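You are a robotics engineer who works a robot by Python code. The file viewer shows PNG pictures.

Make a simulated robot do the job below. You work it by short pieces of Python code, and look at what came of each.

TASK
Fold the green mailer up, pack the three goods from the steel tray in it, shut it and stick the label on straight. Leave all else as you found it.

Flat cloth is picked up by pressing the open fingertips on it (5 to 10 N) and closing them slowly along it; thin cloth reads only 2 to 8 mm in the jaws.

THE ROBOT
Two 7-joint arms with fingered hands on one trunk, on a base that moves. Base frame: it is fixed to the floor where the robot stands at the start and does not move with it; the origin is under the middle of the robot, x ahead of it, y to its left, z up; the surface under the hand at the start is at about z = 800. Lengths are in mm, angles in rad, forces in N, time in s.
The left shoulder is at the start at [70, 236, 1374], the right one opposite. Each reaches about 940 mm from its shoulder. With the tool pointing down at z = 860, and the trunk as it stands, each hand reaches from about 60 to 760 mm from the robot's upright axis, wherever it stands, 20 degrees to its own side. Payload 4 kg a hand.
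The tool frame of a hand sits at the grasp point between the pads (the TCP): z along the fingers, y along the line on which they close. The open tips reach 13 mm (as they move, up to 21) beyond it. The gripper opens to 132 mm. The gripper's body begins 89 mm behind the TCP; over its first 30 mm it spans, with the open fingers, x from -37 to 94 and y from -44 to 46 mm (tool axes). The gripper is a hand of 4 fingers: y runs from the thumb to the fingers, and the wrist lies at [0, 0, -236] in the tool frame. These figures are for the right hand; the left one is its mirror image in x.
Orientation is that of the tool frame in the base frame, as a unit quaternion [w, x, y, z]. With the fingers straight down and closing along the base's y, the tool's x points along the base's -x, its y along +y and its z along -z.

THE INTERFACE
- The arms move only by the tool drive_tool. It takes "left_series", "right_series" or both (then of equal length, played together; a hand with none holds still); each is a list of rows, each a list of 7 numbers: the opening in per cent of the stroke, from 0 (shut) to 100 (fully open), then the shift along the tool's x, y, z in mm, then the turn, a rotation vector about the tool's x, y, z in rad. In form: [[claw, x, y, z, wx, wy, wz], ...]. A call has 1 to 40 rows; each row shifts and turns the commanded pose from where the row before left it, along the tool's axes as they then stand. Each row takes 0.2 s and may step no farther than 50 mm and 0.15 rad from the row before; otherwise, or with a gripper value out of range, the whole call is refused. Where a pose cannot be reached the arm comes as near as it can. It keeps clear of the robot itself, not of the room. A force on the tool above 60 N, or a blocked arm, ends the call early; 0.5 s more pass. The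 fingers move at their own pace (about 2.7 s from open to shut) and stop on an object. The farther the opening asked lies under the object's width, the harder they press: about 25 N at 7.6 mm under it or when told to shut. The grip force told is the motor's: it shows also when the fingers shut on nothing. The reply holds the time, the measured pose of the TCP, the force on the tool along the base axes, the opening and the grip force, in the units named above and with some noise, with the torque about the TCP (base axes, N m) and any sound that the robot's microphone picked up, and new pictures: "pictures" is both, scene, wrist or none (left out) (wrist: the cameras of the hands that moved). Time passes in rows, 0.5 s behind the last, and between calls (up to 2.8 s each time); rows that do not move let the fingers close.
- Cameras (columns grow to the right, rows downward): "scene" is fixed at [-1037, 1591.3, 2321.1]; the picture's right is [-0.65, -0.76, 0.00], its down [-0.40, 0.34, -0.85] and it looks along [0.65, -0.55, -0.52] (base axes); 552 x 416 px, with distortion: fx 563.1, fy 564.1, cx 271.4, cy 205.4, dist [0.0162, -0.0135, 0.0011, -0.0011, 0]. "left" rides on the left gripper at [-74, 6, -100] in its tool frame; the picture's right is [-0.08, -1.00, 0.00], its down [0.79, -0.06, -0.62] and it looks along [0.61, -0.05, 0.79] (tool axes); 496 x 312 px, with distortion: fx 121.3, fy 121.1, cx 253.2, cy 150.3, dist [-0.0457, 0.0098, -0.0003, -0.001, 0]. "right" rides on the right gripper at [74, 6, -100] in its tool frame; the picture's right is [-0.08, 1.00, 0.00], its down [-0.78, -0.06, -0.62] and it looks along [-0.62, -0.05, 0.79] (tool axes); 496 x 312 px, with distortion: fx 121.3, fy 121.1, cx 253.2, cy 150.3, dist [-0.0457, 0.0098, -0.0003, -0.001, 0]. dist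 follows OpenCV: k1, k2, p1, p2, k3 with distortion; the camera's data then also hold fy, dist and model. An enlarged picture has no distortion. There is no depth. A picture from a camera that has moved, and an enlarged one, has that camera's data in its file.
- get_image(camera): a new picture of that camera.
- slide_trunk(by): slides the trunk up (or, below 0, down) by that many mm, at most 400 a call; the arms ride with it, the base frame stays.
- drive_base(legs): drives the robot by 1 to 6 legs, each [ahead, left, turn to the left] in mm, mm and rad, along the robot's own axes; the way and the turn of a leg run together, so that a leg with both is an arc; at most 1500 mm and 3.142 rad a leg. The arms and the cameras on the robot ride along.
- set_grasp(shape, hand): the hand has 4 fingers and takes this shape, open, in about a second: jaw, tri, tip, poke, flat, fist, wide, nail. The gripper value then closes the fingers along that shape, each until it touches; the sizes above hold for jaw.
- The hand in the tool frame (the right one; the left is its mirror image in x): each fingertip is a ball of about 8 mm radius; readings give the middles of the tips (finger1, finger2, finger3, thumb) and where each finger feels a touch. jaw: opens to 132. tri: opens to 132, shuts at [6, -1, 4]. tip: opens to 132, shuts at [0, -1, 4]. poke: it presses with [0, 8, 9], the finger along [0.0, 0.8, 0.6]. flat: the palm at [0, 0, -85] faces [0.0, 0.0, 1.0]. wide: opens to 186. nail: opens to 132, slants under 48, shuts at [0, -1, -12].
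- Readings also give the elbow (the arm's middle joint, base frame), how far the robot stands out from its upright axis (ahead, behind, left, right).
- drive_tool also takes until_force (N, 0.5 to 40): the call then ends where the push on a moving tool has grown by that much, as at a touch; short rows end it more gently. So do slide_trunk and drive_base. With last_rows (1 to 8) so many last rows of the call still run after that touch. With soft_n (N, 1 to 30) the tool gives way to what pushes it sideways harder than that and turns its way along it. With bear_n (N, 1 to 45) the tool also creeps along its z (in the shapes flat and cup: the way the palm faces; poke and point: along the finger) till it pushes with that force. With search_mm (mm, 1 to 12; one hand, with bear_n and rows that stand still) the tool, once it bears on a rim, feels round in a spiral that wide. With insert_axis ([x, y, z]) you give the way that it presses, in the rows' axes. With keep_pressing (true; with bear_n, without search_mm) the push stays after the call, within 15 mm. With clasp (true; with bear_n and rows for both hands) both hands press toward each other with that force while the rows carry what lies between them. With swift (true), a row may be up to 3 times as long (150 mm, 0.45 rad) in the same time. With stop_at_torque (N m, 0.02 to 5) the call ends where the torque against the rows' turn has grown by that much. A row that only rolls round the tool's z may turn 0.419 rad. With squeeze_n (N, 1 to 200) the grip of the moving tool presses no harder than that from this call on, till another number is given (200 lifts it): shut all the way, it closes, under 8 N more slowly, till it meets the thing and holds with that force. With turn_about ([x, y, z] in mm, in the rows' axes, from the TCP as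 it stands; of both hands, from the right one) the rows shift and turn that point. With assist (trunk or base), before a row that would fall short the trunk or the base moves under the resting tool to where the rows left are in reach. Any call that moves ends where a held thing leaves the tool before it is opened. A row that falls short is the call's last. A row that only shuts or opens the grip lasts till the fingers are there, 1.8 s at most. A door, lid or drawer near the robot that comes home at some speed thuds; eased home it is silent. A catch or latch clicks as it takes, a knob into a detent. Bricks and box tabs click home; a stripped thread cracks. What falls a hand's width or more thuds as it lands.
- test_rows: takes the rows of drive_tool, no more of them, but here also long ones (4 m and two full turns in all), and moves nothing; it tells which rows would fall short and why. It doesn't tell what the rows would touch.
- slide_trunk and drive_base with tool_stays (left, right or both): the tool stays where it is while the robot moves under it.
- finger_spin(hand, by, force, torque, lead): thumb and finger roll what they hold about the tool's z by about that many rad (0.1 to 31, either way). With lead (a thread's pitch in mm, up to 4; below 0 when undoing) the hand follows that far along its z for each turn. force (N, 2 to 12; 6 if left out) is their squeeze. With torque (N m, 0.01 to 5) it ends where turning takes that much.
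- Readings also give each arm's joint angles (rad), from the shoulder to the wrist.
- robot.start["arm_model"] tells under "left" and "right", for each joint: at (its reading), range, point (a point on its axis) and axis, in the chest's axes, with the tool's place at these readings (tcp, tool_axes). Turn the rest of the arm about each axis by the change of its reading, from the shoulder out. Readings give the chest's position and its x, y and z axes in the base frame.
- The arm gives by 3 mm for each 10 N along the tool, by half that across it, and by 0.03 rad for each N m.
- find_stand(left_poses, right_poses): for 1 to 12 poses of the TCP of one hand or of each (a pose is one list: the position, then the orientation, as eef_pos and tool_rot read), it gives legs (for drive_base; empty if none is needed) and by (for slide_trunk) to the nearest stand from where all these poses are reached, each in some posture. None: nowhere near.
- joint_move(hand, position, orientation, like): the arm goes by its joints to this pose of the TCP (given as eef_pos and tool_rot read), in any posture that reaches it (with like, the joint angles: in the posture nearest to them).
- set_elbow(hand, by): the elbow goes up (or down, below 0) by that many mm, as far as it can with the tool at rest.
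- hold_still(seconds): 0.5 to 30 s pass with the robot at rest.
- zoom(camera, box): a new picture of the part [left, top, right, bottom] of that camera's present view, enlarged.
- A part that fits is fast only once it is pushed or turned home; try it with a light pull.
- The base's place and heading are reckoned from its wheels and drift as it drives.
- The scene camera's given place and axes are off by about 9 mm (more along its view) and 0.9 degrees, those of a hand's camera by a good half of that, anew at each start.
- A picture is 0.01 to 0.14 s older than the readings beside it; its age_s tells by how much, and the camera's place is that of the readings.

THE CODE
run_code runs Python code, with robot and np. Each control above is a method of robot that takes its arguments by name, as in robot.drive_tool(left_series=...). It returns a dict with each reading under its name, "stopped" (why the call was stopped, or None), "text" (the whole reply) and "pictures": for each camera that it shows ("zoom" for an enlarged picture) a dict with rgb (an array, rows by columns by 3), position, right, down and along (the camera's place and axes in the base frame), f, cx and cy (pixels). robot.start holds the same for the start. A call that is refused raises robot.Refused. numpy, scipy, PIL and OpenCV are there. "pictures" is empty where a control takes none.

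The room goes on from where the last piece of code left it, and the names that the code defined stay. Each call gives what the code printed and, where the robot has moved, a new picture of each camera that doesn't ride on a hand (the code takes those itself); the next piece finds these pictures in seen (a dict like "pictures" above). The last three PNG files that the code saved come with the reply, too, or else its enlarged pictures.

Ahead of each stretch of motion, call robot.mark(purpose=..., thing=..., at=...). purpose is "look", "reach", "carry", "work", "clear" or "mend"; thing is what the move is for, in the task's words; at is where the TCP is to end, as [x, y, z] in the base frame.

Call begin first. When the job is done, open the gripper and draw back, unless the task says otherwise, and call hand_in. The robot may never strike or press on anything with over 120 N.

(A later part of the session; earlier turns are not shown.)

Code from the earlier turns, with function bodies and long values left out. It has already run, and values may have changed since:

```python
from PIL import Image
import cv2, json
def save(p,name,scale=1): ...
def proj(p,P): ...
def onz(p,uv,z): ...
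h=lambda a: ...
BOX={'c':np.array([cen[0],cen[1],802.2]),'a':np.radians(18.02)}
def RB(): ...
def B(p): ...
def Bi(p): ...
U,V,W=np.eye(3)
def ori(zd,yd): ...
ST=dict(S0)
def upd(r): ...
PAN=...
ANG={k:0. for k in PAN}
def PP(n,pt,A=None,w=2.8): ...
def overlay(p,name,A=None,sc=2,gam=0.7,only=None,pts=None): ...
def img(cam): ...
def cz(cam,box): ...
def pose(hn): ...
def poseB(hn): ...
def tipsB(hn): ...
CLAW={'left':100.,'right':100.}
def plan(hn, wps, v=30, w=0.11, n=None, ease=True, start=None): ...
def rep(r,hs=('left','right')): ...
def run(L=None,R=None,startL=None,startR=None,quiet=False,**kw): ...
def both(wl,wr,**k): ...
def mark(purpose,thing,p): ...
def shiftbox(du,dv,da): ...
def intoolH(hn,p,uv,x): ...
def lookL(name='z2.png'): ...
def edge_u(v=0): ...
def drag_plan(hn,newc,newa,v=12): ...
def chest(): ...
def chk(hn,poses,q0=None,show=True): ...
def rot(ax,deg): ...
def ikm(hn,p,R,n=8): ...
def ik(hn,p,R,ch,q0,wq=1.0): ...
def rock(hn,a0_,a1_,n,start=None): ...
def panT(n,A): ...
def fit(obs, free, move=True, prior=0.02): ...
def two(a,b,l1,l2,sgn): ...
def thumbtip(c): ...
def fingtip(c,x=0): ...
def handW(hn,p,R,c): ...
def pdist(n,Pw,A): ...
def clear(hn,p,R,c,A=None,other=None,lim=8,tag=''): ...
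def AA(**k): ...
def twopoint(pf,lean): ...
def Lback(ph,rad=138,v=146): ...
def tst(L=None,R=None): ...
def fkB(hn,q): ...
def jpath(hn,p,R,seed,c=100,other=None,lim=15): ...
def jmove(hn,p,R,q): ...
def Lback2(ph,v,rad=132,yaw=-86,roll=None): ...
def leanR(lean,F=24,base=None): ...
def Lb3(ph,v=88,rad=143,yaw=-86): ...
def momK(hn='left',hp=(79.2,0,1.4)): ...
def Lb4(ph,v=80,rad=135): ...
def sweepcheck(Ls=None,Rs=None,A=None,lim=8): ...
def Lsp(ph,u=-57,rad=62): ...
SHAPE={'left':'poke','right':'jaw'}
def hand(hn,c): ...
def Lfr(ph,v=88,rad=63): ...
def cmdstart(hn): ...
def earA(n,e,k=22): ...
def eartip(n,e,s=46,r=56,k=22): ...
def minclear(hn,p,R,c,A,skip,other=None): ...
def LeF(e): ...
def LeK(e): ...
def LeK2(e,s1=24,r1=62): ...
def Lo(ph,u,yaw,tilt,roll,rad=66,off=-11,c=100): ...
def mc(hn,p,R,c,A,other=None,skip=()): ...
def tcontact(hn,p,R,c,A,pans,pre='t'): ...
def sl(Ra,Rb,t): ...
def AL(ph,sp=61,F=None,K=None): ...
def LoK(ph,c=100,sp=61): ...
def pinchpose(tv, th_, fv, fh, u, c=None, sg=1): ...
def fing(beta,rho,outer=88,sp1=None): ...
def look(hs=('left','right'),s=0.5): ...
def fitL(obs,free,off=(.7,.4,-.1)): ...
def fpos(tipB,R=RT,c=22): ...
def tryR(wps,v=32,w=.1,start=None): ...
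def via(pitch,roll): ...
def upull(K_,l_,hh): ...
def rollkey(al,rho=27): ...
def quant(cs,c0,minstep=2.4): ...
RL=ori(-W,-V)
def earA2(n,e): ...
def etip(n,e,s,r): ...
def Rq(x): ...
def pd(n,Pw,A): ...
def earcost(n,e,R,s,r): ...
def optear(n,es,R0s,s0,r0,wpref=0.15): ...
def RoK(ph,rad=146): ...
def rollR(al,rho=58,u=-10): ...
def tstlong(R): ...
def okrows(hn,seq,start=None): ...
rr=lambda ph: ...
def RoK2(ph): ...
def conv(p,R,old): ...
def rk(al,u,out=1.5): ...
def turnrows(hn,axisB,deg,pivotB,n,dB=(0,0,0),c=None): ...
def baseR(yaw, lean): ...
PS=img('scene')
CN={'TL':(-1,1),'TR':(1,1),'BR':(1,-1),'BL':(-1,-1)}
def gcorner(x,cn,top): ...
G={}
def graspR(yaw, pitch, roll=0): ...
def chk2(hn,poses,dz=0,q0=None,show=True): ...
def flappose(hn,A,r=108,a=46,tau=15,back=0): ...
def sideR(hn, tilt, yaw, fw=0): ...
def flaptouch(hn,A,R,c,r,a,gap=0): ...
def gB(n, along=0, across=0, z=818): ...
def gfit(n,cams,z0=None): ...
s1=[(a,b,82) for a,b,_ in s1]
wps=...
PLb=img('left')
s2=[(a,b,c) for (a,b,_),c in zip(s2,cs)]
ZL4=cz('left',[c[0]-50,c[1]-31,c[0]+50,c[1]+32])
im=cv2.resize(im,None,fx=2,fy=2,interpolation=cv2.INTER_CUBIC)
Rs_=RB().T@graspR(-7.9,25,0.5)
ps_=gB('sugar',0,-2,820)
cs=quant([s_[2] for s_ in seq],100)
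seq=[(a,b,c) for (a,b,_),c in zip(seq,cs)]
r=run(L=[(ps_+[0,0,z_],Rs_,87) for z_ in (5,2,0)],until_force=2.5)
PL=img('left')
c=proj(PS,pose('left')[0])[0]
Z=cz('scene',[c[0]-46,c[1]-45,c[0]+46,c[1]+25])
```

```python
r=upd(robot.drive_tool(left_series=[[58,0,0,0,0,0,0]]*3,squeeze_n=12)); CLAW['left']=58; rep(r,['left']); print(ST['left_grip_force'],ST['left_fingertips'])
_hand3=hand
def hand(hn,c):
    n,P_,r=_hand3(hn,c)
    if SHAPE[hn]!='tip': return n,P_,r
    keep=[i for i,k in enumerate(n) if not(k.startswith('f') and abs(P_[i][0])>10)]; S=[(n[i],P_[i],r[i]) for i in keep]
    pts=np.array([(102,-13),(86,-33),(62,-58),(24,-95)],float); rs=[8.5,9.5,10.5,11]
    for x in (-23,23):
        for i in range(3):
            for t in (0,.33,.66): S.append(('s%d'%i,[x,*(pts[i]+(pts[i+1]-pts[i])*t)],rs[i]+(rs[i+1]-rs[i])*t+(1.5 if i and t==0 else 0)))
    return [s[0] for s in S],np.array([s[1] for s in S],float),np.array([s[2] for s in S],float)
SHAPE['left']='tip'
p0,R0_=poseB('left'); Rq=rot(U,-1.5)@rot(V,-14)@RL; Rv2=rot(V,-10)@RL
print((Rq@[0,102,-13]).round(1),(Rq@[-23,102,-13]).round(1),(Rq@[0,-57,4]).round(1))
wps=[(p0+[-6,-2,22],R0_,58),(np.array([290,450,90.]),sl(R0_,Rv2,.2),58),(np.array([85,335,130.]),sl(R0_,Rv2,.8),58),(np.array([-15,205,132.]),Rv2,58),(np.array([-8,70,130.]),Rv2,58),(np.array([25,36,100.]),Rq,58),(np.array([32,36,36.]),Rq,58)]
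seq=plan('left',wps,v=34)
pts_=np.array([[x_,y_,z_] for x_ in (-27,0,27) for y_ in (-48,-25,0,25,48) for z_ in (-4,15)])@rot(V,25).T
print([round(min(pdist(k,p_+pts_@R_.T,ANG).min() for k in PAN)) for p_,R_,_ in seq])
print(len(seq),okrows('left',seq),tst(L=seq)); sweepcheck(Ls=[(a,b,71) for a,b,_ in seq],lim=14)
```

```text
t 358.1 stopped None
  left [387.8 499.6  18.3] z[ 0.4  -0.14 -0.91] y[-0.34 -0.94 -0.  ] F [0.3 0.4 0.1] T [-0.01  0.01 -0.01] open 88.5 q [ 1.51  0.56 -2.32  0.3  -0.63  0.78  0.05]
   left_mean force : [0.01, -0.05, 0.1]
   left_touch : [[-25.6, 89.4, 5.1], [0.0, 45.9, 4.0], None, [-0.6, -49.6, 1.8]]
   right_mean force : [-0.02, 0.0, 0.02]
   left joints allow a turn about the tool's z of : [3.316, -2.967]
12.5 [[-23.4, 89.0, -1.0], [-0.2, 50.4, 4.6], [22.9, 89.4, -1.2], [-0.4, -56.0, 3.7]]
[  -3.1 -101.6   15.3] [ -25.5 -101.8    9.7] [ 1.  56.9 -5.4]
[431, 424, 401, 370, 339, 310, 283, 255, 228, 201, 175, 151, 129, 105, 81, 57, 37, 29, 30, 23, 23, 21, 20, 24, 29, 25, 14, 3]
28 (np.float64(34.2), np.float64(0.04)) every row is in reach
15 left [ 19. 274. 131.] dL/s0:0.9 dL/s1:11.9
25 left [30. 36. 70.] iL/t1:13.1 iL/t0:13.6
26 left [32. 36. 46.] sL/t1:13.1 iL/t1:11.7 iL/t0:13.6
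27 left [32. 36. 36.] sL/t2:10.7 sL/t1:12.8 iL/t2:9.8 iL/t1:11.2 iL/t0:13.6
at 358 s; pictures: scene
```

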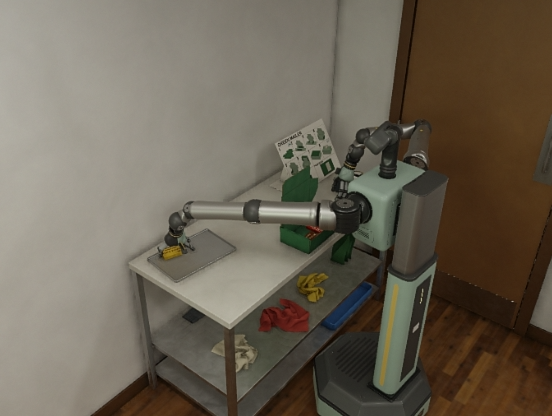

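```python
Rq=rot(U,-2)@rot(V,-9)@RL; Rv2=rot(V,-8)@RL
wps=[(p0+[-4,-1,22],R0_,58),(np.array([285,455,90.]),sl(R0_,Rv2,.2),58),(np.array([70,365,130.]),sl(R0_,Rv2,.8),58),(np.array([-22,245,132.]),Rv2,58),(np.array([-14,75,130.]),Rv2,58),(np.array([22,36,100.]),Rq,58),(np.array([31,36,40.]),Rq,58)]
seq=plan('left',wps,v=34)
print([round(min(pdist(k,p_+pts_@R_.T,ANG).min() for k in PAN)) for p_,R_,_ in seq])
t_=tst(L=seq); print(len(seq),okrows('left',seq),t_); sweepcheck(Ls=[(a,b,71) for a,b,_ in seq],lim=16)
```

```text
[432, 426, 406, 375, 343, 316, 290, 264, 240, 217, 195, 176, 157, 138, 115, 92, 71, 54, 39, 33, 23, 23, 22, 21, 22, 32, 26, 18, 8]
29 (np.float64(35.3), np.float64(0.035)) every row is in reach
0 left [387. 499.  29.] table/ftip:15.7
26 left [28. 36. 73.] lid/box:13.6 sL/t0:15.0 sL/t1:15.0 iL/t0:13.7 iL/t1:14.3 iL/ttip:14.4
27 left [31. 36. 50.] lid/box:12.2 eKL/t1:15.0 sL/t1:13.3 iL/t1:11.5 iL/t0:13.5 iL/ttip:14.4
28 left [31. 36. 40.] lid/box:12.3 eKL/t1:15.0 sL/t2:11.7 sL/t1:12.3 iL/t1:10.9 iL/t2:11.0 iL/t0:13.5 iL/ttip:14.4
at 358 s; pictures: scene
```

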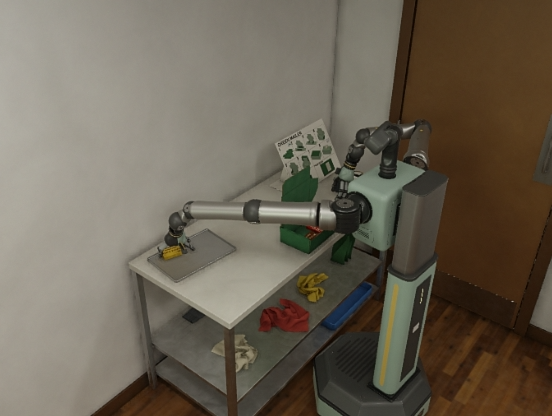

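```python
mark('carry','date sugar',[31,36,19])
r=run(L=seq); print(ST['left_fingertips'],ST['left_grip_force'])
PL=img('left'); overlay(PL,'a.png',only=['base','iR','iL','F','K','sR','sL'])
```

```text
t 364.9 stopped None
  left [33.2 35.  37. ] z[ 0.17 -0.03 -0.99] y[ 0.   -1.    0.03] F [ 0.6  0.3 -0.8] T [0.03 0.03 0.01] open 94.4 q [ 1.9   0.27 -2.03  2.06 -1.11 -0.05  1.83]
  right [   3.8 -234.9  115.1] z[ 0.19  0.28 -0.94] y[-0.82  0.58  0.  ] F [ 1.  -0.  -0.2] T [0.01 0.03 0.05] open 78.7 q [ 1.94  1.2  -1.86  2.29 -1.18  0.12  0.08]
   left_touch : [None, [-0.3, 45.7, 5.7], None, [0.2, -48.8, 4.2]]
   left joints allow a turn about the tool's z of : [5.061, -1.222]
[[-23.4, 77.8, 2.5], [-0.2, 50.4, 4.6], [23.0, 86.8, -0.6], [-0.4, -56.0, 3.7]] 12.1
at 365 s; pictures: scene, a.png
```

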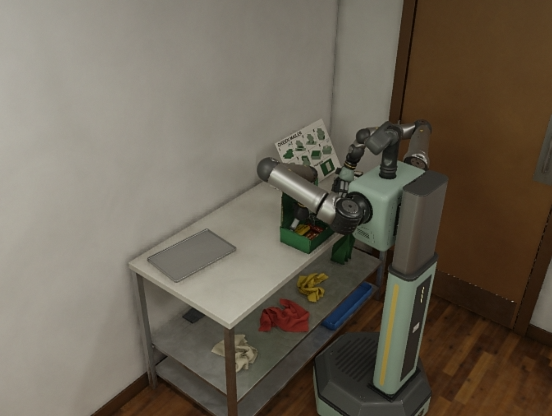

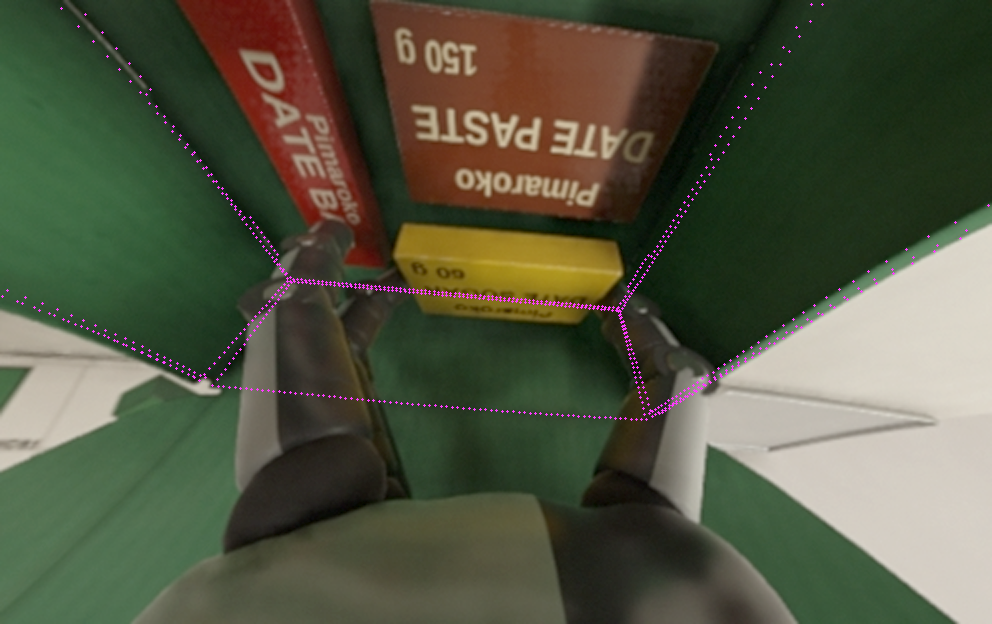

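```python
p0,R0_=poseB('left'); Rq2=rot(U,-4.5)@rot(V,-7)@RL
seq=[(np.array([32.5,33.5,33.]),sl(R0_,Rq2,.6),58),(np.array([32,33,30.]),Rq2,58)]+[(np.array([32,33,z_]),Rq2,58) for z_ in (27.5,25,23,21,19)]
clear('left',np.array([32,33,23.]),Rq2,78,lim=10)
r=run(L=seq,until_force=3); print(ST['left_fingertips'],ST['left_grip_force'])
PL=img('left'); save(PL,'a.png',2)
```

```text
left [32. 33. 23.] base/ttip:2.3 lid/box:7.8 iL/t2:9.2 table/ttip:5.1
t 366.6 stopped stopped in row 6 (left hand): the force on the tool changed by as much as was asked; the commanded pose now lies on the row's line, as far along as the tool got
  left [32.9 34.6 26.3] z[ 0.12 -0.08 -0.99] y[-0.   -1.    0.08] F [ 0.  -0.8 -0.7] T [ 0.07 -0.01 -0.01] open 94.1 q [ 1.87  0.31 -2.04  2.04 -1.06 -0.05  1.77]
  right [   3.7 -234.8  115. ] z[ 0.19  0.28 -0.94] y[-0.82  0.58  0.  ] F [ 0.6 -1.2  0.9] T [0.01 0.01 0.01] open 78.7 q [ 1.94  1.2  -1.86  2.29 -1.18  0.12  0.08]
   left_touch : [None, [0.0, 46.6, 5.0], None, [0.2, -49.5, 3.0]]
   left joints allow a turn about the tool's z of : [4.887, -1.222]
   stopped in row 6 (left hand) : the force on the tool changed by as much as was asked; the commanded pose now lies on the row's line, as far along as the tool got
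[[-23.4, 77.8, 2.5], [-0.2, 50.4, 4.6], [23.0, 86.8, -0.6], [-0.4, -56.0, 3.7]] 11.7
at 367 s; pictures: scene, a.png
```

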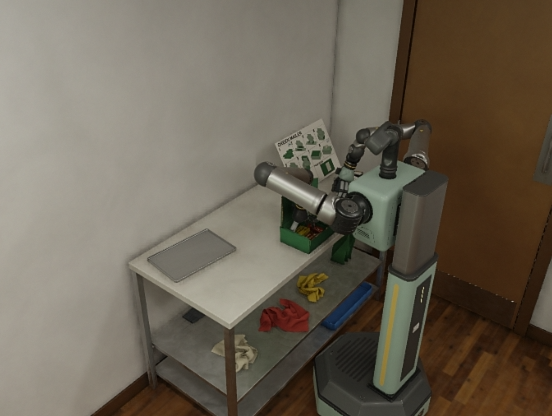

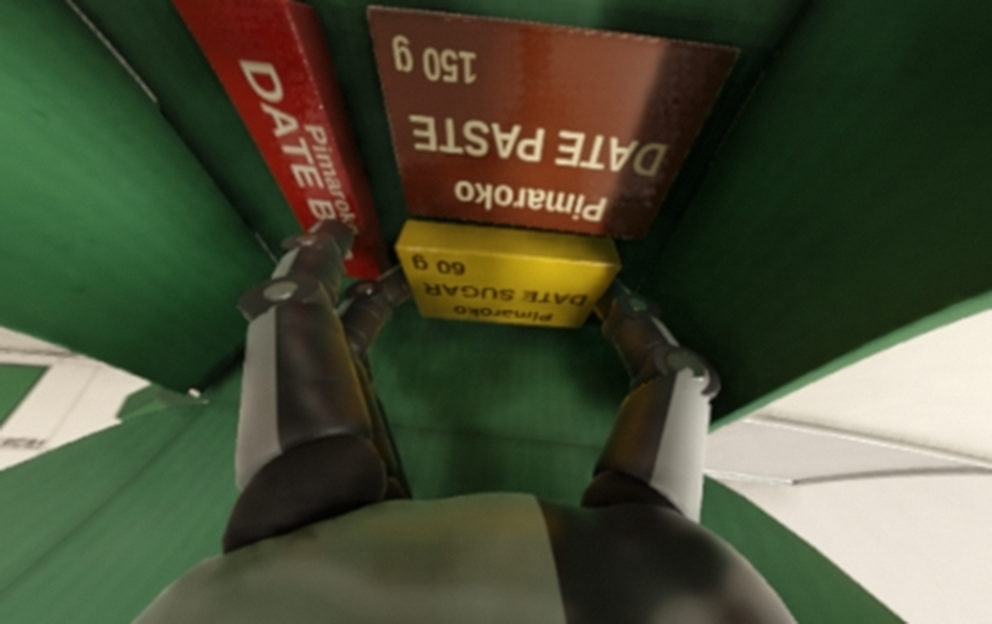

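```python
def tuckR(pitch,yaw=0,roll=0): return rot(W,yaw)@rot(V,-pitch)@rot(U,roll)@ori(-W,-U)
def tucktouch(A,R,c,d,v=0,gap=0):
    tip=PP('tuck',(312+d,v),A,w=-8.2-gap); return tip-R@fingtip(c),R,c
P_=[];As=[]
for lam,ph,pt in [(42,0,-5),(38,25,-5),(37,50,5),(35,75,15),(30,100,22),(22,103,22)]:
    A=AA(lid=180-84-lam,tuck=ph,dL=88,dR=88); As.append(A); P_.append(tucktouch(A,tuckR(pt),100,52))
for dz in (200,280):
    print(dz); chk2('right',P_,dz,np.array([0.9,1.07,-1.4,2.2,-.75,-.3,-.5]))
    chk2('left',[(np.array([170,10,62.]),tuckR(0)),(np.array([160,10,70.]),tuckR(10))],dz,np.array([0.9,1.07,-1.4,2.2,-.75,-.3,-.5]))
for s_,A in zip(P_,As): clear('right',*s_,A,lim=15)
```

```text
200
   [ 15.   0. 223.] 0.0 [ 1.83  0.12 -2.01  1.78 -1.13  0.26 -0.02] elbow [ -33. -252.  649.] wrist [ 35.   0. 458.]
   [ -9.   0. 194.] 0.0 [ 1.79  0.11 -2.05  1.83 -1.08  0.19  0.04] elbow [ -30. -250.  634.] wrist [ 12.   0. 429.]
   [-16.   0. 181.] 0.0 [ 1.77  0.1  -2.05  1.97 -1.09 -0.07  0.17] elbow [ -29. -247.  629.] wrist [-36.   0. 416.]
   [-15.   0. 166.] 0.0 [ 1.74  0.06 -2.09  2.05 -1.12 -0.33  0.29] elbow [ -26. -231.  615.] wrist [-76.   0. 394.]
   [ -6.   0. 143.] 0.0 [ 1.66  0.02 -2.13  2.04 -1.15 -0.52  0.34] elbow [ -23. -218.  588.] wrist [-95.   0. 362.]
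   [ -7.   0. 120.] 0.0 [ 1.57  0.03 -2.13  1.99 -1.16 -0.58  0.29] elbow [ -23. -223.  558.] wrist [-95.   0. 338.]
   [170.  10.  62.] 0.0 [ 1.35  0.01 -1.92  0.9  -1.16  0.04 -0.56] elbow [  1. 207. 488.] wrist [170.  10. 298.]
   [160.  10.  70.] 0.0 [ 1.36  0.13 -1.9   1.23 -1.1  -0.24 -0.39] elbow [  6. 248. 492.] wrist [119.  10. 302.]
280
   [ 15.   0. 223.] 0.0 [ 1.62  0.11 -2.01  1.66 -1.14  0.1  -0.11] elbow [ -25. -248.  656.] wrist [ 35.   0. 458.]
   [ -9.   0. 194.] 0.0 [ 1.57  0.1  -2.05  1.7  -1.1   0.03 -0.07] elbow [ -25. -247.  637.] wrist [ 12.   0. 429.]
   [-16.   0. 181.] 0.0 [ 1.53  0.11 -2.06  1.82 -1.11 -0.25  0.04] elbow [ -26. -250.  624.] wrist [-36.   0. 416.]
   [-15.   0. 166.] 0.0 [ 1.46  0.09 -2.08  1.88 -1.14 -0.52  0.12] elbow [ -28. -244.  600.] wrist [-76.   0. 394.]
   [ -6.   0. 143.] 0.0 [ 1.35  0.1  -2.07  1.85 -1.16 -0.74  0.09] elbow [ -37. -246.  561.] wrist [-95.   0. 362.]
   [ -7.   0. 120.] 0.0 [ 1.23  0.15 -2.01  1.79 -1.15 -0.82 -0.03] elbow [ -51. -260.  524.] wrist [-95.   0. 338.]
   [170.  10.  62.] 0.1 [ 1.16 -0.14 -1.91  0.47 -1.08  0.04 -0.79] elbow [-34. 155. 507.] wrist [170.  10. 298.]
   [160.  10.  70.] 0.0 [ 1.11  0.09 -1.72  0.96 -1.04 -0.4  -0.68] elbow [-23. 234. 496.] wrist [119.  10. 302.]
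 right [ 15.   0. 223.] tuck/ftip:-0.3 tuck/f0:7.3
 right [ -9.   0. 194.] tuck/ftip:-0.3 tuck/f0:7.9
 right [-16.   0. 181.] tuck/ftip:-0.3 tuck/f0:7.3
 right [-15.   0. 166.] tuck/ftip:-0.3 tuck/f0:5.9
 right [ -6.   0. 143.] tuck/ftip:-0.3 tuck/f0:3.3 tuck/f1:9.0
 right [ -7.   0. 120.] F/ftip:6.5 F/f0:11.6 lid/f1:7.2 lid/f2:8.0 tuck/ftip:-0.3 tuck/f0:1.7 tuck/f1:4.4 tuck/f2:7.1
at 367 s; pictures: none, as the robot has not moved
```

```python
p0,R0_=poseB('left')
seq=[(p0+[2,-.5,-1.5],R0_,58),(p0+[2,-.5,-1.5],R0_,79),(p0+[2,-1,8],R0_,79),(p0+[0,-2,22],R0_,79),(p0+[-10,-3,38],R0_,79),(p0+[-25,-3,50],R0_,79)]
sweepcheck(Ls=[(a,b,79) for a,b,_ in seq],lim=7)
mark('clear','date sugar',p0+[-25,-3,250])
r=run(L=seq)
if r['stopped']: print('STOP')
else:
    r=upd(robot.slide_trunk(by=200,tool_stays='right')); rep(r); print(ST['chest position'])
PL=img('left'); overlay(PL,'a.png',only=['base','lid','tuck','dL','dR','F'])
PR=img('right'); overlay(PR,'b.png',only=['base','lid','tuck','dL','dR','F','oR'])
Z=cz('scene',[239,165,379,270]); overlay(Z,'c.png',only=['lid','tuck','dL','dR','F','oL'])
```

```text
0 left [35. 34. 25.] base/ttip:4.1 lid/box:4.7 table/ttip:6.9
1 left [35. 34. 25.] base/ttip:4.1 lid/box:4.7 table/ttip:6.9
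2 left [35. 34. 34.] lid/box:4.4
3 left [33. 33. 48.] lid/box:5.9
t 369.6 stopped None
  left [ 7.5 31.1 74.7] z[ 0.12 -0.08 -0.99] y[-0.   -1.    0.08] F [-1.1 -0.1 -1.2] T [-0.   -0.02 -0.04] open 104.5 q [ 1.95  0.33 -1.94  2.15 -1.13  0.03  1.87]
  right [   3.6 -234.9  115.1] z[ 0.19  0.28 -0.94] y[-0.82  0.58  0.  ] F [ 0.4  0.  -0.3] T [ 0.03 -0.02 -0.03] open 78.7 q [ 1.94  1.2  -1.86  2.29 -1.18  0.12  0.08]
   left joints allow a turn about the tool's z of : [5.061, -1.047]
t 373.1 stopped None
  left [  7.6  30.5 275.5] z[ 0.12 -0.08 -0.99] y[-0.   -1.    0.08] F [-0.2 -0.4 -0.6] T [-0.   -0.01 -0.01] open 104.5 q [ 1.97  0.33 -1.96  2.15 -1.12  0.04  1.88]
  right [   3.8 -234.9  114.8] z[ 0.19  0.28 -0.94] y[-0.82  0.58  0.  ] F [ 0.5  0.5 -0.5] T [0.01 0.07 0.01] open 78.7 q [ 1.51  1.09 -2.08  2.06 -0.72 -0.22 -0.22]
[88.0, 15.3, 1373.7]
at 373 s; pictures: scene, a.png, b.png, c.png
```

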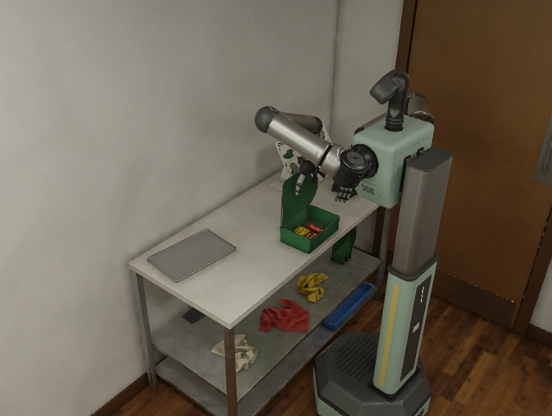

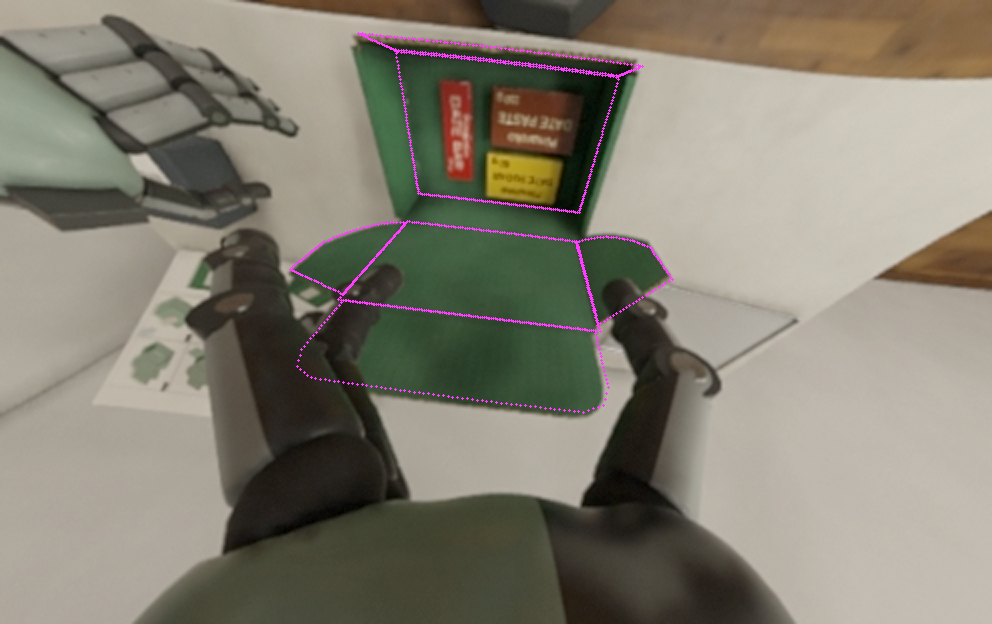

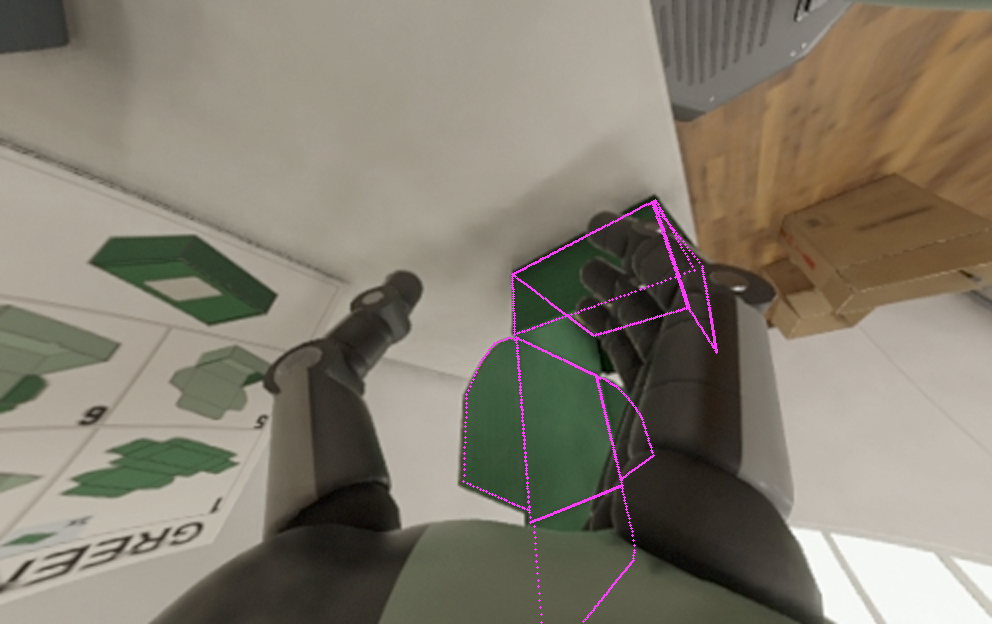

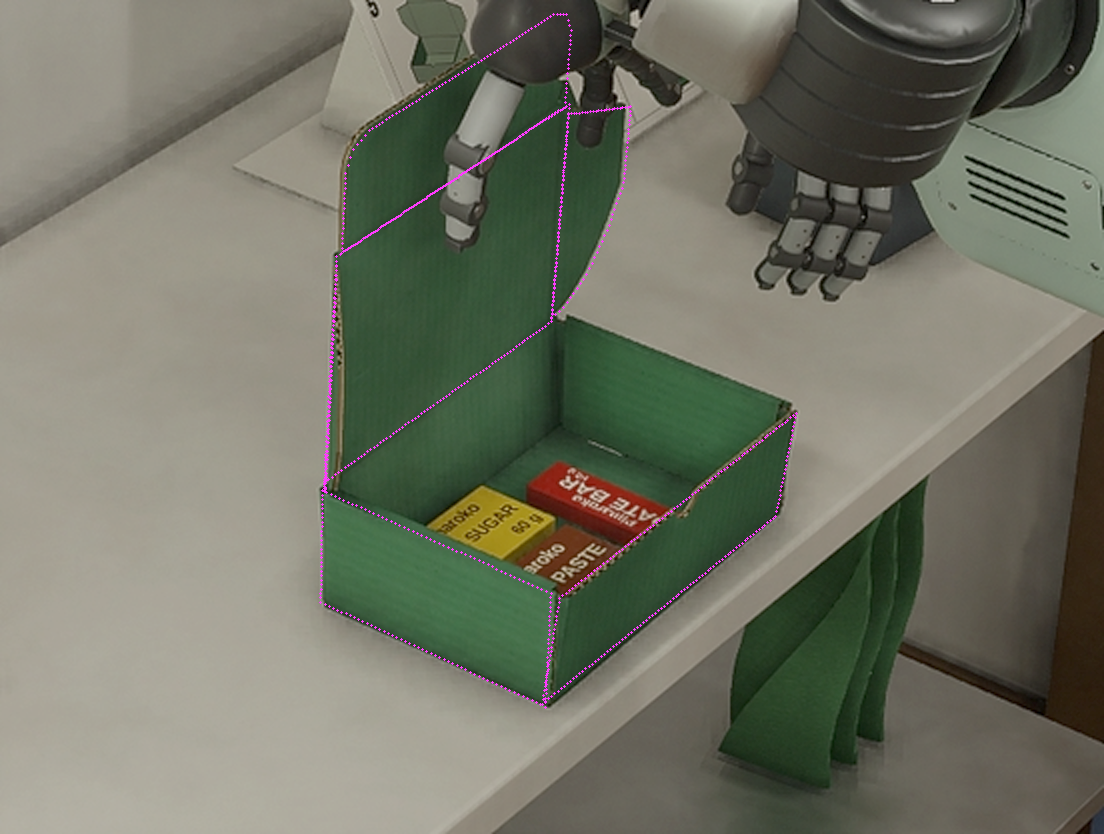

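```python
SHAPE['left']='jaw'
def nailm(dtool,c,thumb=True):
    # how far the nail stays behind the ball along the contact direction
    a=np.radians(np.interp(c,[0,50,100],[32,9,-15] if thumb else [38,22,-15])); s=1 if thumb else -1
    f=np.array([0,s*np.sin(a),np.cos(a)]); b=np.array([0,-s*np.cos(a),np.sin(a)])
    return 8.5-max((np.array([x,0,0])+f*8+b*6)@dtool for x in (-5,5))
res=[]
for c in (45,60,80,100):
  for tl in (25,32,40,50):
    for yw in (10,20,30,40):
      for fw in (0,12,25):
        R=sideR('right',tl,yw,fw); ms=[]
        for l in (12,35,58):
            A=AA(dR=101,dL=101,lid=l); s_=flaptouch('right',A,R,c,103,48); so=flaptouch('left',A,sideR('left',tl,yw,fw),c,103,42)
            m=mc('right',*s_,A,other=so,skip=[('dR','ttip'),('dR','t0')]); d=R.T@panT('dR',A)[0][:,2]; ms.append((m[0],nailm(d,c),m[1]))
        res.append((min(m[0] for m in ms),round(min(m[1] for m in ms),1),c,tl,yw,fw,min(ms)[2]))
for x in sorted([a for a in res if a[0]>=6],key=lambda a:-a[1])[:14]: print(x)
```

```text
(9.1, np.float64(4.0), 80, 50, 40, 0, ('dR', np.str_('t1')))
(7.5, np.float64(4.0), 80, 50, 40, 12, ('dR', np.str_('t1')))
(9.0, np.float64(3.6), 100, 50, 30, 0, ('dR', np.str_('t1')))
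(8.0, np.float64(3.5), 100, 50, 30, 12, ('dR', np.str_('t1')))
(7.3, np.float64(3.3), 100, 50, 30, 25, ('dR', np.str_('t1')))
(11.0, np.float64(2.7), 60, 50, 40, 0, ('F', np.str_('ftip')))
(6.4, np.float64(2.7), 80, 40, 30, 12, ('dR', np.str_('t1')))
(7.8, np.float64(2.6), 80, 40, 30, 0, ('dR', np.str_('t1')))
(11.0, np.float64(2.3), 80, 50, 30, 0, ('dR', np.str_('t1')))
(9.9, np.float64(2.3), 80, 50, 30, 12, ('dR', np.str_('t1')))
(7.7, np.float64(2.1), 100, 40, 20, 0, ('dR', np.str_('t1')))
(7.1, np.float64(2.1), 100, 40, 20, 12, ('dR', np.str_('t1')))
(6.7, np.float64(2.0), 100, 40, 20, 25, ('dR', np.str_('t1')))
(11.0, np.float64(1.9), 100, 50, 20, 0, ('dR', np.str_('t1')))
at 373 s; pictures: none, as the robot has not moved
```

```python
CF_=80; TL_=42
def flapstate(t,l=None):
    fr=101*t; fl=36+65*t; l=8+3*t if l is None else l
    A=AA(dR=fr,dL=fl,lid=l)
    sR=flaptouch('right',A,sideR('right',TL_,-10+40*t),CF_,103,58-9*t); sL=flaptouch('left',A,sideR('left',TL_,8+22*t),CF_,103,46-4*t)
    return sL,sR,A
def lowstate(l):
    A=AA(dR=101,dL=101,lid=l); k=(l-11)/47.
    # the pads roll a little on the flaps, the hands keep their attitude
    return flaptouch('left',A,sideR('left',TL_,30),CF_,103,42),flaptouch('right',A,sideR('right',TL_,30),CF_,103,49-2*k),A
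sL0,sR0,A0=flapstate(0)
pre=lambda hn,a,yw:flaptouch(hn,A0,sideR(hn,TL_,yw),CF_,103,a,gap=9)
pL1,pR1=pre('left',46,8),pre('right',58,-10)
pl,Rl=poseB('left'); pr,Rr=poseB('right'); CLAW['left']=100
wl=[(np.array([-12,135,270.]),sl(Rl,pL1[1],.35),92),(pL1[0]+[2,52,50],sl(Rl,pL1[1],.9),CF_),(pL1[0]+[4,18,14],pL1[1],CF_),pL1]
wr=[(pR1[0]+[-8,-55,-18],sl(Rr,pR1[1],.7),CF_),(pR1[0]+[2,-22,2],pR1[1],CF_),pR1]
La,Ra=both(wl,wr,v=30,w=.12)
def qz(seq,c0): return [(a,b,c) for (a,b,_),c in zip(seq,quant([s_[2] for s_ in seq],c0))]
La,Ra=qz(La,100),qz(Ra,60)
print(len(La),okrows('left',La),okrows('right',Ra),tst(La,Ra)); sweepcheck(La,Ra,lim=10)
for t in np.linspace(0,1,6):
    sL,sR,A=flapstate(t); print(round(t,1),mc('left',*sL,A,other=sR,skip=[('dL','ttip')]),mc('right',*sR,A,other=sL,skip=[('dR','ttip')]),sL[0].round(),sR[0].round())
for l in (25,40,50,58):
    sL,sR,A=lowstate(l); print(l,mc('left',*sL,A,other=sR,skip=[('dL','ttip'),('dL','t0')]),mc('right',*sR,A,other=sL,skip=[('dR','ttip'),('dR','t0')]),sL[0].round(),sR[0].round())
allL=La[::3]+[flapstate(t)[0] for t in np.linspace(0,1,6)]+[lowstate(l)[0] for l in (25,40,58)]; allR=Ra[::3]+[flapstate(t)[1] for t in np.linspace(0,1,6)]+[lowstate(l)[1] for l in (25,40,58)]
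print(tst(allL,allR))
```

```text
17 (np.float64(33.0), np.float64(0.11)) (np.float64(12.2), np.float64(0.064)) every row is in reach
15 right [  43. -189.  186.] dR/ttip:9.2 dR/t0:9.2
16 left [ 10. 155. 185.] dL/ttip:8.2 dL/t0:9.9
16 right [  42. -184.  186.] dR/t1:8.2 dR/ttip:8.5 dR/t0:8.6
0.0 (1.2, ('dL', np.str_('t0'))) (-0.4, ('dR', np.str_('t0'))) [  3. 150. 184.] [  33. -184.  185.]
0.2 (2.0, ('dL', np.str_('t0'))) (0.8, ('dR', np.str_('t0'))) [ -6. 139. 184.] [  11. -173.  184.]
0.4 (2.7, ('dL', np.str_('t0'))) (1.9, ('dR', np.str_('t0'))) [-13. 127. 183.] [  -8. -157.  183.]
0.6 (3.3, ('dL', np.str_('t0'))) (2.8, ('dR', np.str_('t0'))) [-18. 114. 182.] [ -21. -135.  182.]
0.8 (3.7, ('dL', np.str_('t0'))) (3.5, ('dR', np.str_('t0'))) [-20. 100. 181.] [ -28. -110.  181.]
1.0 (4.0, ('dL', np.str_('t0'))) (4.0, ('dR', np.str_('t0'))) [-20.  86. 181.] [-27. -84. 180.]
25 (10.7, ('dL', np.str_('t1'))) (10.7, ('dR', np.str_('t1'))) [-42.  86. 165.] [-48. -84. 163.]
40 (9.7, ('dL', np.str_('t1'))) (9.7, ('dR', np.str_('t1'))) [-61.  86. 143.] [-66. -85. 140.]
50 (9.0, ('dL', np.str_('t1'))) (9.0, ('dR', np.str_('t1'))) [-70.  86. 126.] [-74. -85. 122.]
58 (8.4, ('dL', np.str_('t1'))) (8.4, ('dR', np.str_('t1'))) [-76.  86. 111.] [-79. -85. 108.]
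every row is in reach
at 373 s; pictures: scene
```

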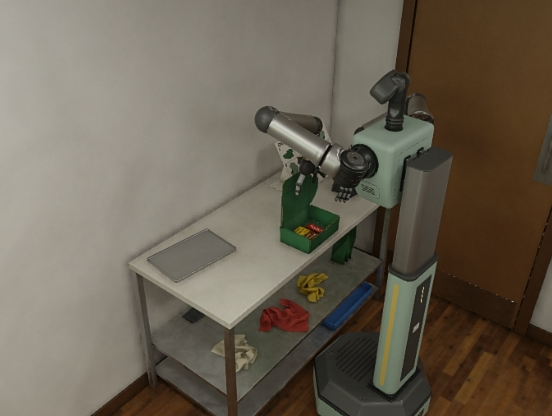

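```python
mark('reach','dust flaps of the green mailer',pL1[0])
r=upd(robot.set_grasp(shape='jaw',hand='left'))
r=run(La,Ra,squeeze_n=200); print(tipsB('left').round(),tipsB('right').round())
PL=img('left'); overlay(PL,'a.png',only=['lid','tuck','dL','dR','F','oL','sL'])
PR=img('right'); overlay(PR,'b.png',only=['lid','tuck','dL','dR','F','oR','sR'])
```

```text
t 378.0 stopped None
  left [  8.5 156.5 183.2] z[ 0.1  -0.66 -0.74] y[-0.99 -0.14  0.  ] F [0.7 0.2 1.1] T [0.02 0.01 0.01] open 105.3 q [ 1.56  1.24 -2.14  2.16 -0.45  0.07 -0.58]
  right [  42.5 -183.3  188.5] z[-0.12  0.66 -0.74] y[-0.99 -0.17  0.  ] F [ 0.2 -0.   0.9] T [ 0.02 -0.01 -0.02] open 106.0 q [ 1.59  0.95 -2.06  1.7  -0.72  0.58 -0.98]
   left joints allow a turn about the tool's z of : [2.443, -3.491]
   right joints allow a turn about the tool's z of : [4.189, -2.094]
[[-55. 161. 165.]
 [-52. 144. 179.]
 [-49. 126. 195.]
 [ 71. 163. 180.]] [[ -13. -207.  169.]
 [ -18. -191.  183.]
 [ -22. -174.  200.]
 [ 104. -170.  185.]]
at 378 s; pictures: scene, a.png, b.png
```

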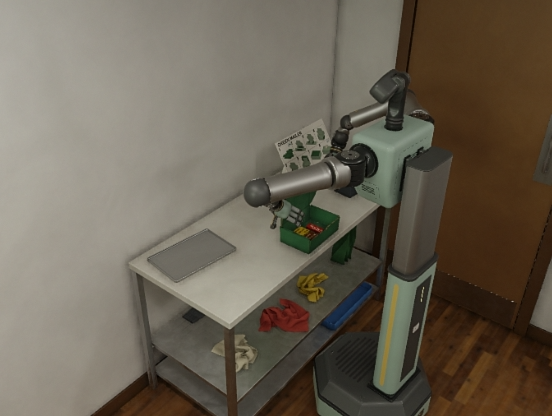

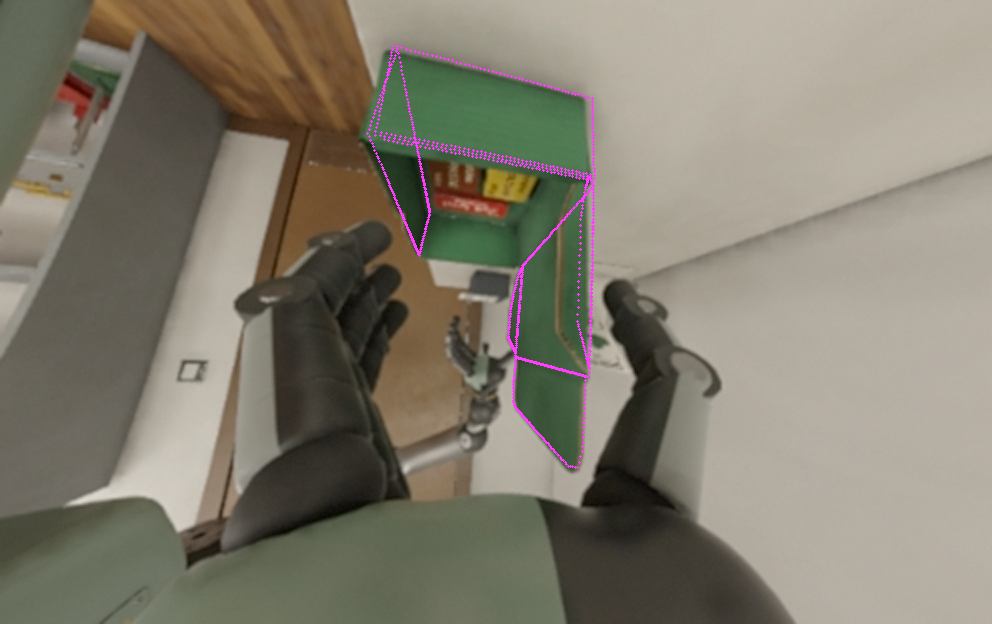

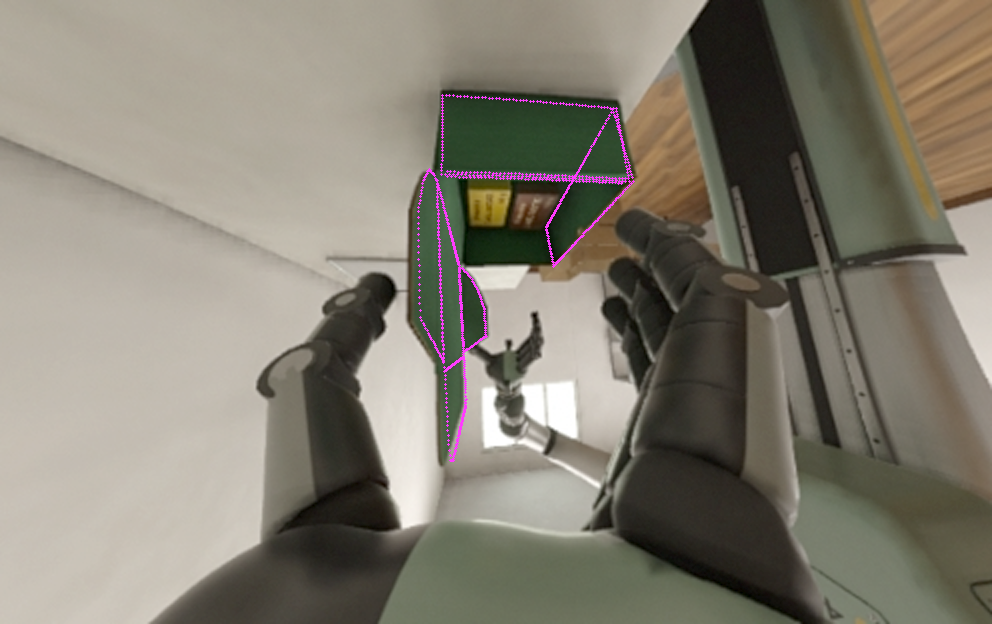

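```python
ts=np.r_[0,np.linspace(0,1,15)[1:-1],0.98,1]
Lf=[flapstate(t)[0] for t in ts]; Rf=[flapstate(t)[1] for t in ts]
print(okrows('left',Lf),okrows('right',Rf))
mark('work','dust flaps of the green mailer',Rf[-1][0])
r=run(Lf,Rf); ANG.update(flapstate(1)[2]); print(tipsB('left').round(),tipsB('right').round())
PL=img('left'); overlay(PL,'a.png',only=['lid','tuck','dL','dR','F','oL','sL'])
PR=img('right'); overlay(PR,'b.png',only=['lid','tuck','dL','dR','F','oR','sR'])
Z=cz('scene',[239,165,379,270]); overlay(Z,'c.png',only=['lid','tuck','dL','dR','F','oL'])
```

```text
(np.float64(8.8), np.float64(0.027)) (np.float64(9.8), np.float64(0.05))
t 381.6 stopped None
  left [-18.1  87.1 183.4] z[ 0.33 -0.58 -0.74] y[-0.87 -0.49  0.  ] F [ 0.5  1.4 -0.4] T [0.05 0.03 0.1 ] open 106.7 q [ 1.41  1.09 -2.12  2.39 -0.25 -0.53 -0.24]
  right [-24.6 -84.3 178.8] z[ 0.33  0.58 -0.74] y[-0.87  0.5   0.  ] F [ 0.8 -3.3  2.8] T [-0.03 -0.   -0.04] open 106.0 q [ 1.37  1.09 -2.02  2.31 -0.35 -0.36 -0.33]
   left_touch : [None, None, None, [2.7, -54.8, 5.5]]
   right_touch : [None, None, None, [3.7, -45.3, -55.8]]
   left joints allow a turn about the tool's z of : [2.793, -3.142]
   right joints allow a turn about the tool's z of : [3.316, -2.618]
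[[-79.  68. 165.]
 [-69.  53. 179.]
 [-60.  38. 195.]
 [ 38. 117. 181.]] [[ -82.  -67.  160.]
 [ -76.  -52.  174.]
 [ -68.  -36.  191.]
 [  31. -114.  177.]]
at 382 s; pictures: scene, a.png, b.png, c.png
```

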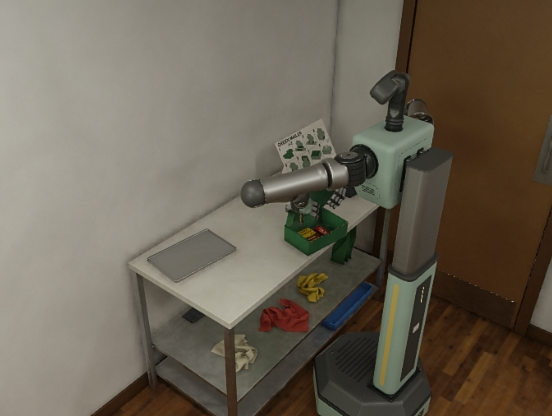

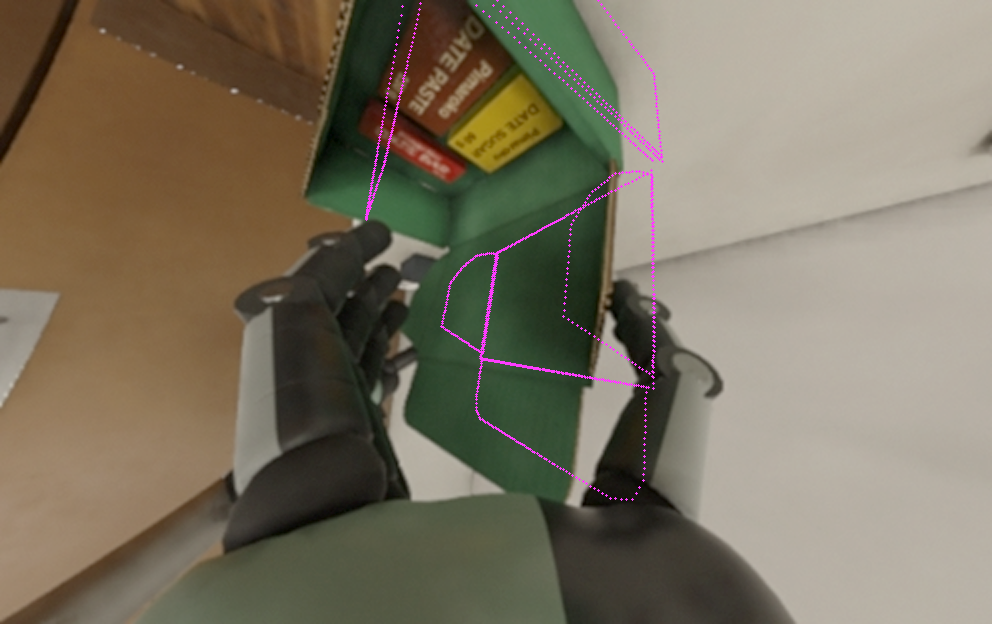

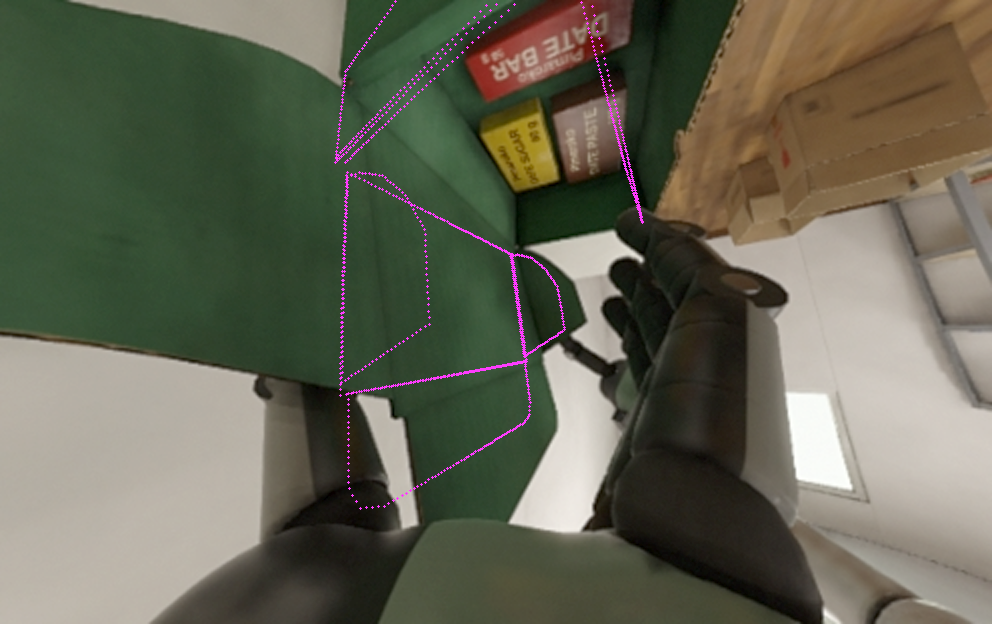

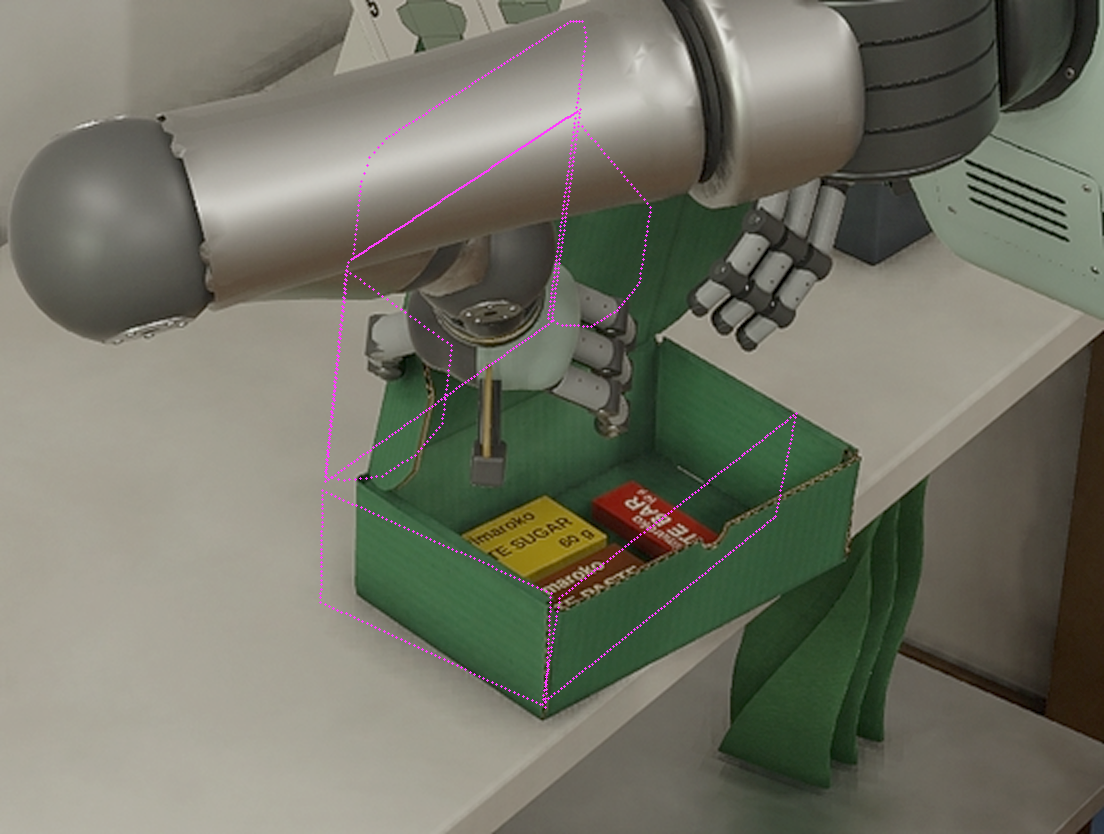

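```python
ANG.update(dR=25,dL=80,lid=10)
obs=[(Z,(543,718),'oL',(-80.7,123.5)),(Z,(356,593),'oL',(80.7,123.5)),(Z,(548,603),'oL',(-80.7,202.5)),(Z,(357,481),'oL',(80.7,202.5)),(Z,(860,453),'F',(-157,-121)),(Z,(848,558),'base',(-80,-122)),
(PL,(591,385),'lid',(312,112.5)),(PL,(410,357),'lid',(312,-112.5)),(PL,(447,247),'lid',(157.5,-112.5)),(PR,(395,417),'lid',(312,-112.5)),(PR,(546,363),'lid',(312,112.5)),(PR,(518,248),'lid',(157.5,112.5)),(PR,(583,322),'dL',(280,181))]
fit(obs,['lid','dL','K','F']); print(BOX,np.degrees(BOX['a']))
ZR=cz('right',[120,0,230,69]); save(ZR,'a.png',2)
overlay(PR,'b.png',only=['lid','tuck','dL','dR','F','oR','sR'])
ZS2=cz('scene',[310,195,340,218]); save(ZS2,'c.png',2)
```

```text
{'lid': np.float64(6.9), 'dL': np.float64(48.3), 'K': np.float64(93.4), 'F': np.float64(85.4)} move [-32.18  -4.92 -11.83] res [ 0.3 -0.2  0.8 -2.5  0.6  0.4  1.6 -2.1 -0.6  1.2 -1.6  0.2 -0.1 -0.8  6.2 -3.1  0.2 -3.7  4.2 -0.3 -0.1 -2.9 -0.7 -2.8  0.4  5.5]
{'c': array([472.32,  57.15, 800.9 ]), 'a': np.float64(-0.007402522148744872)} -0.4241332768751946
at 382 s; pictures: a.png, b.png, c.png
```

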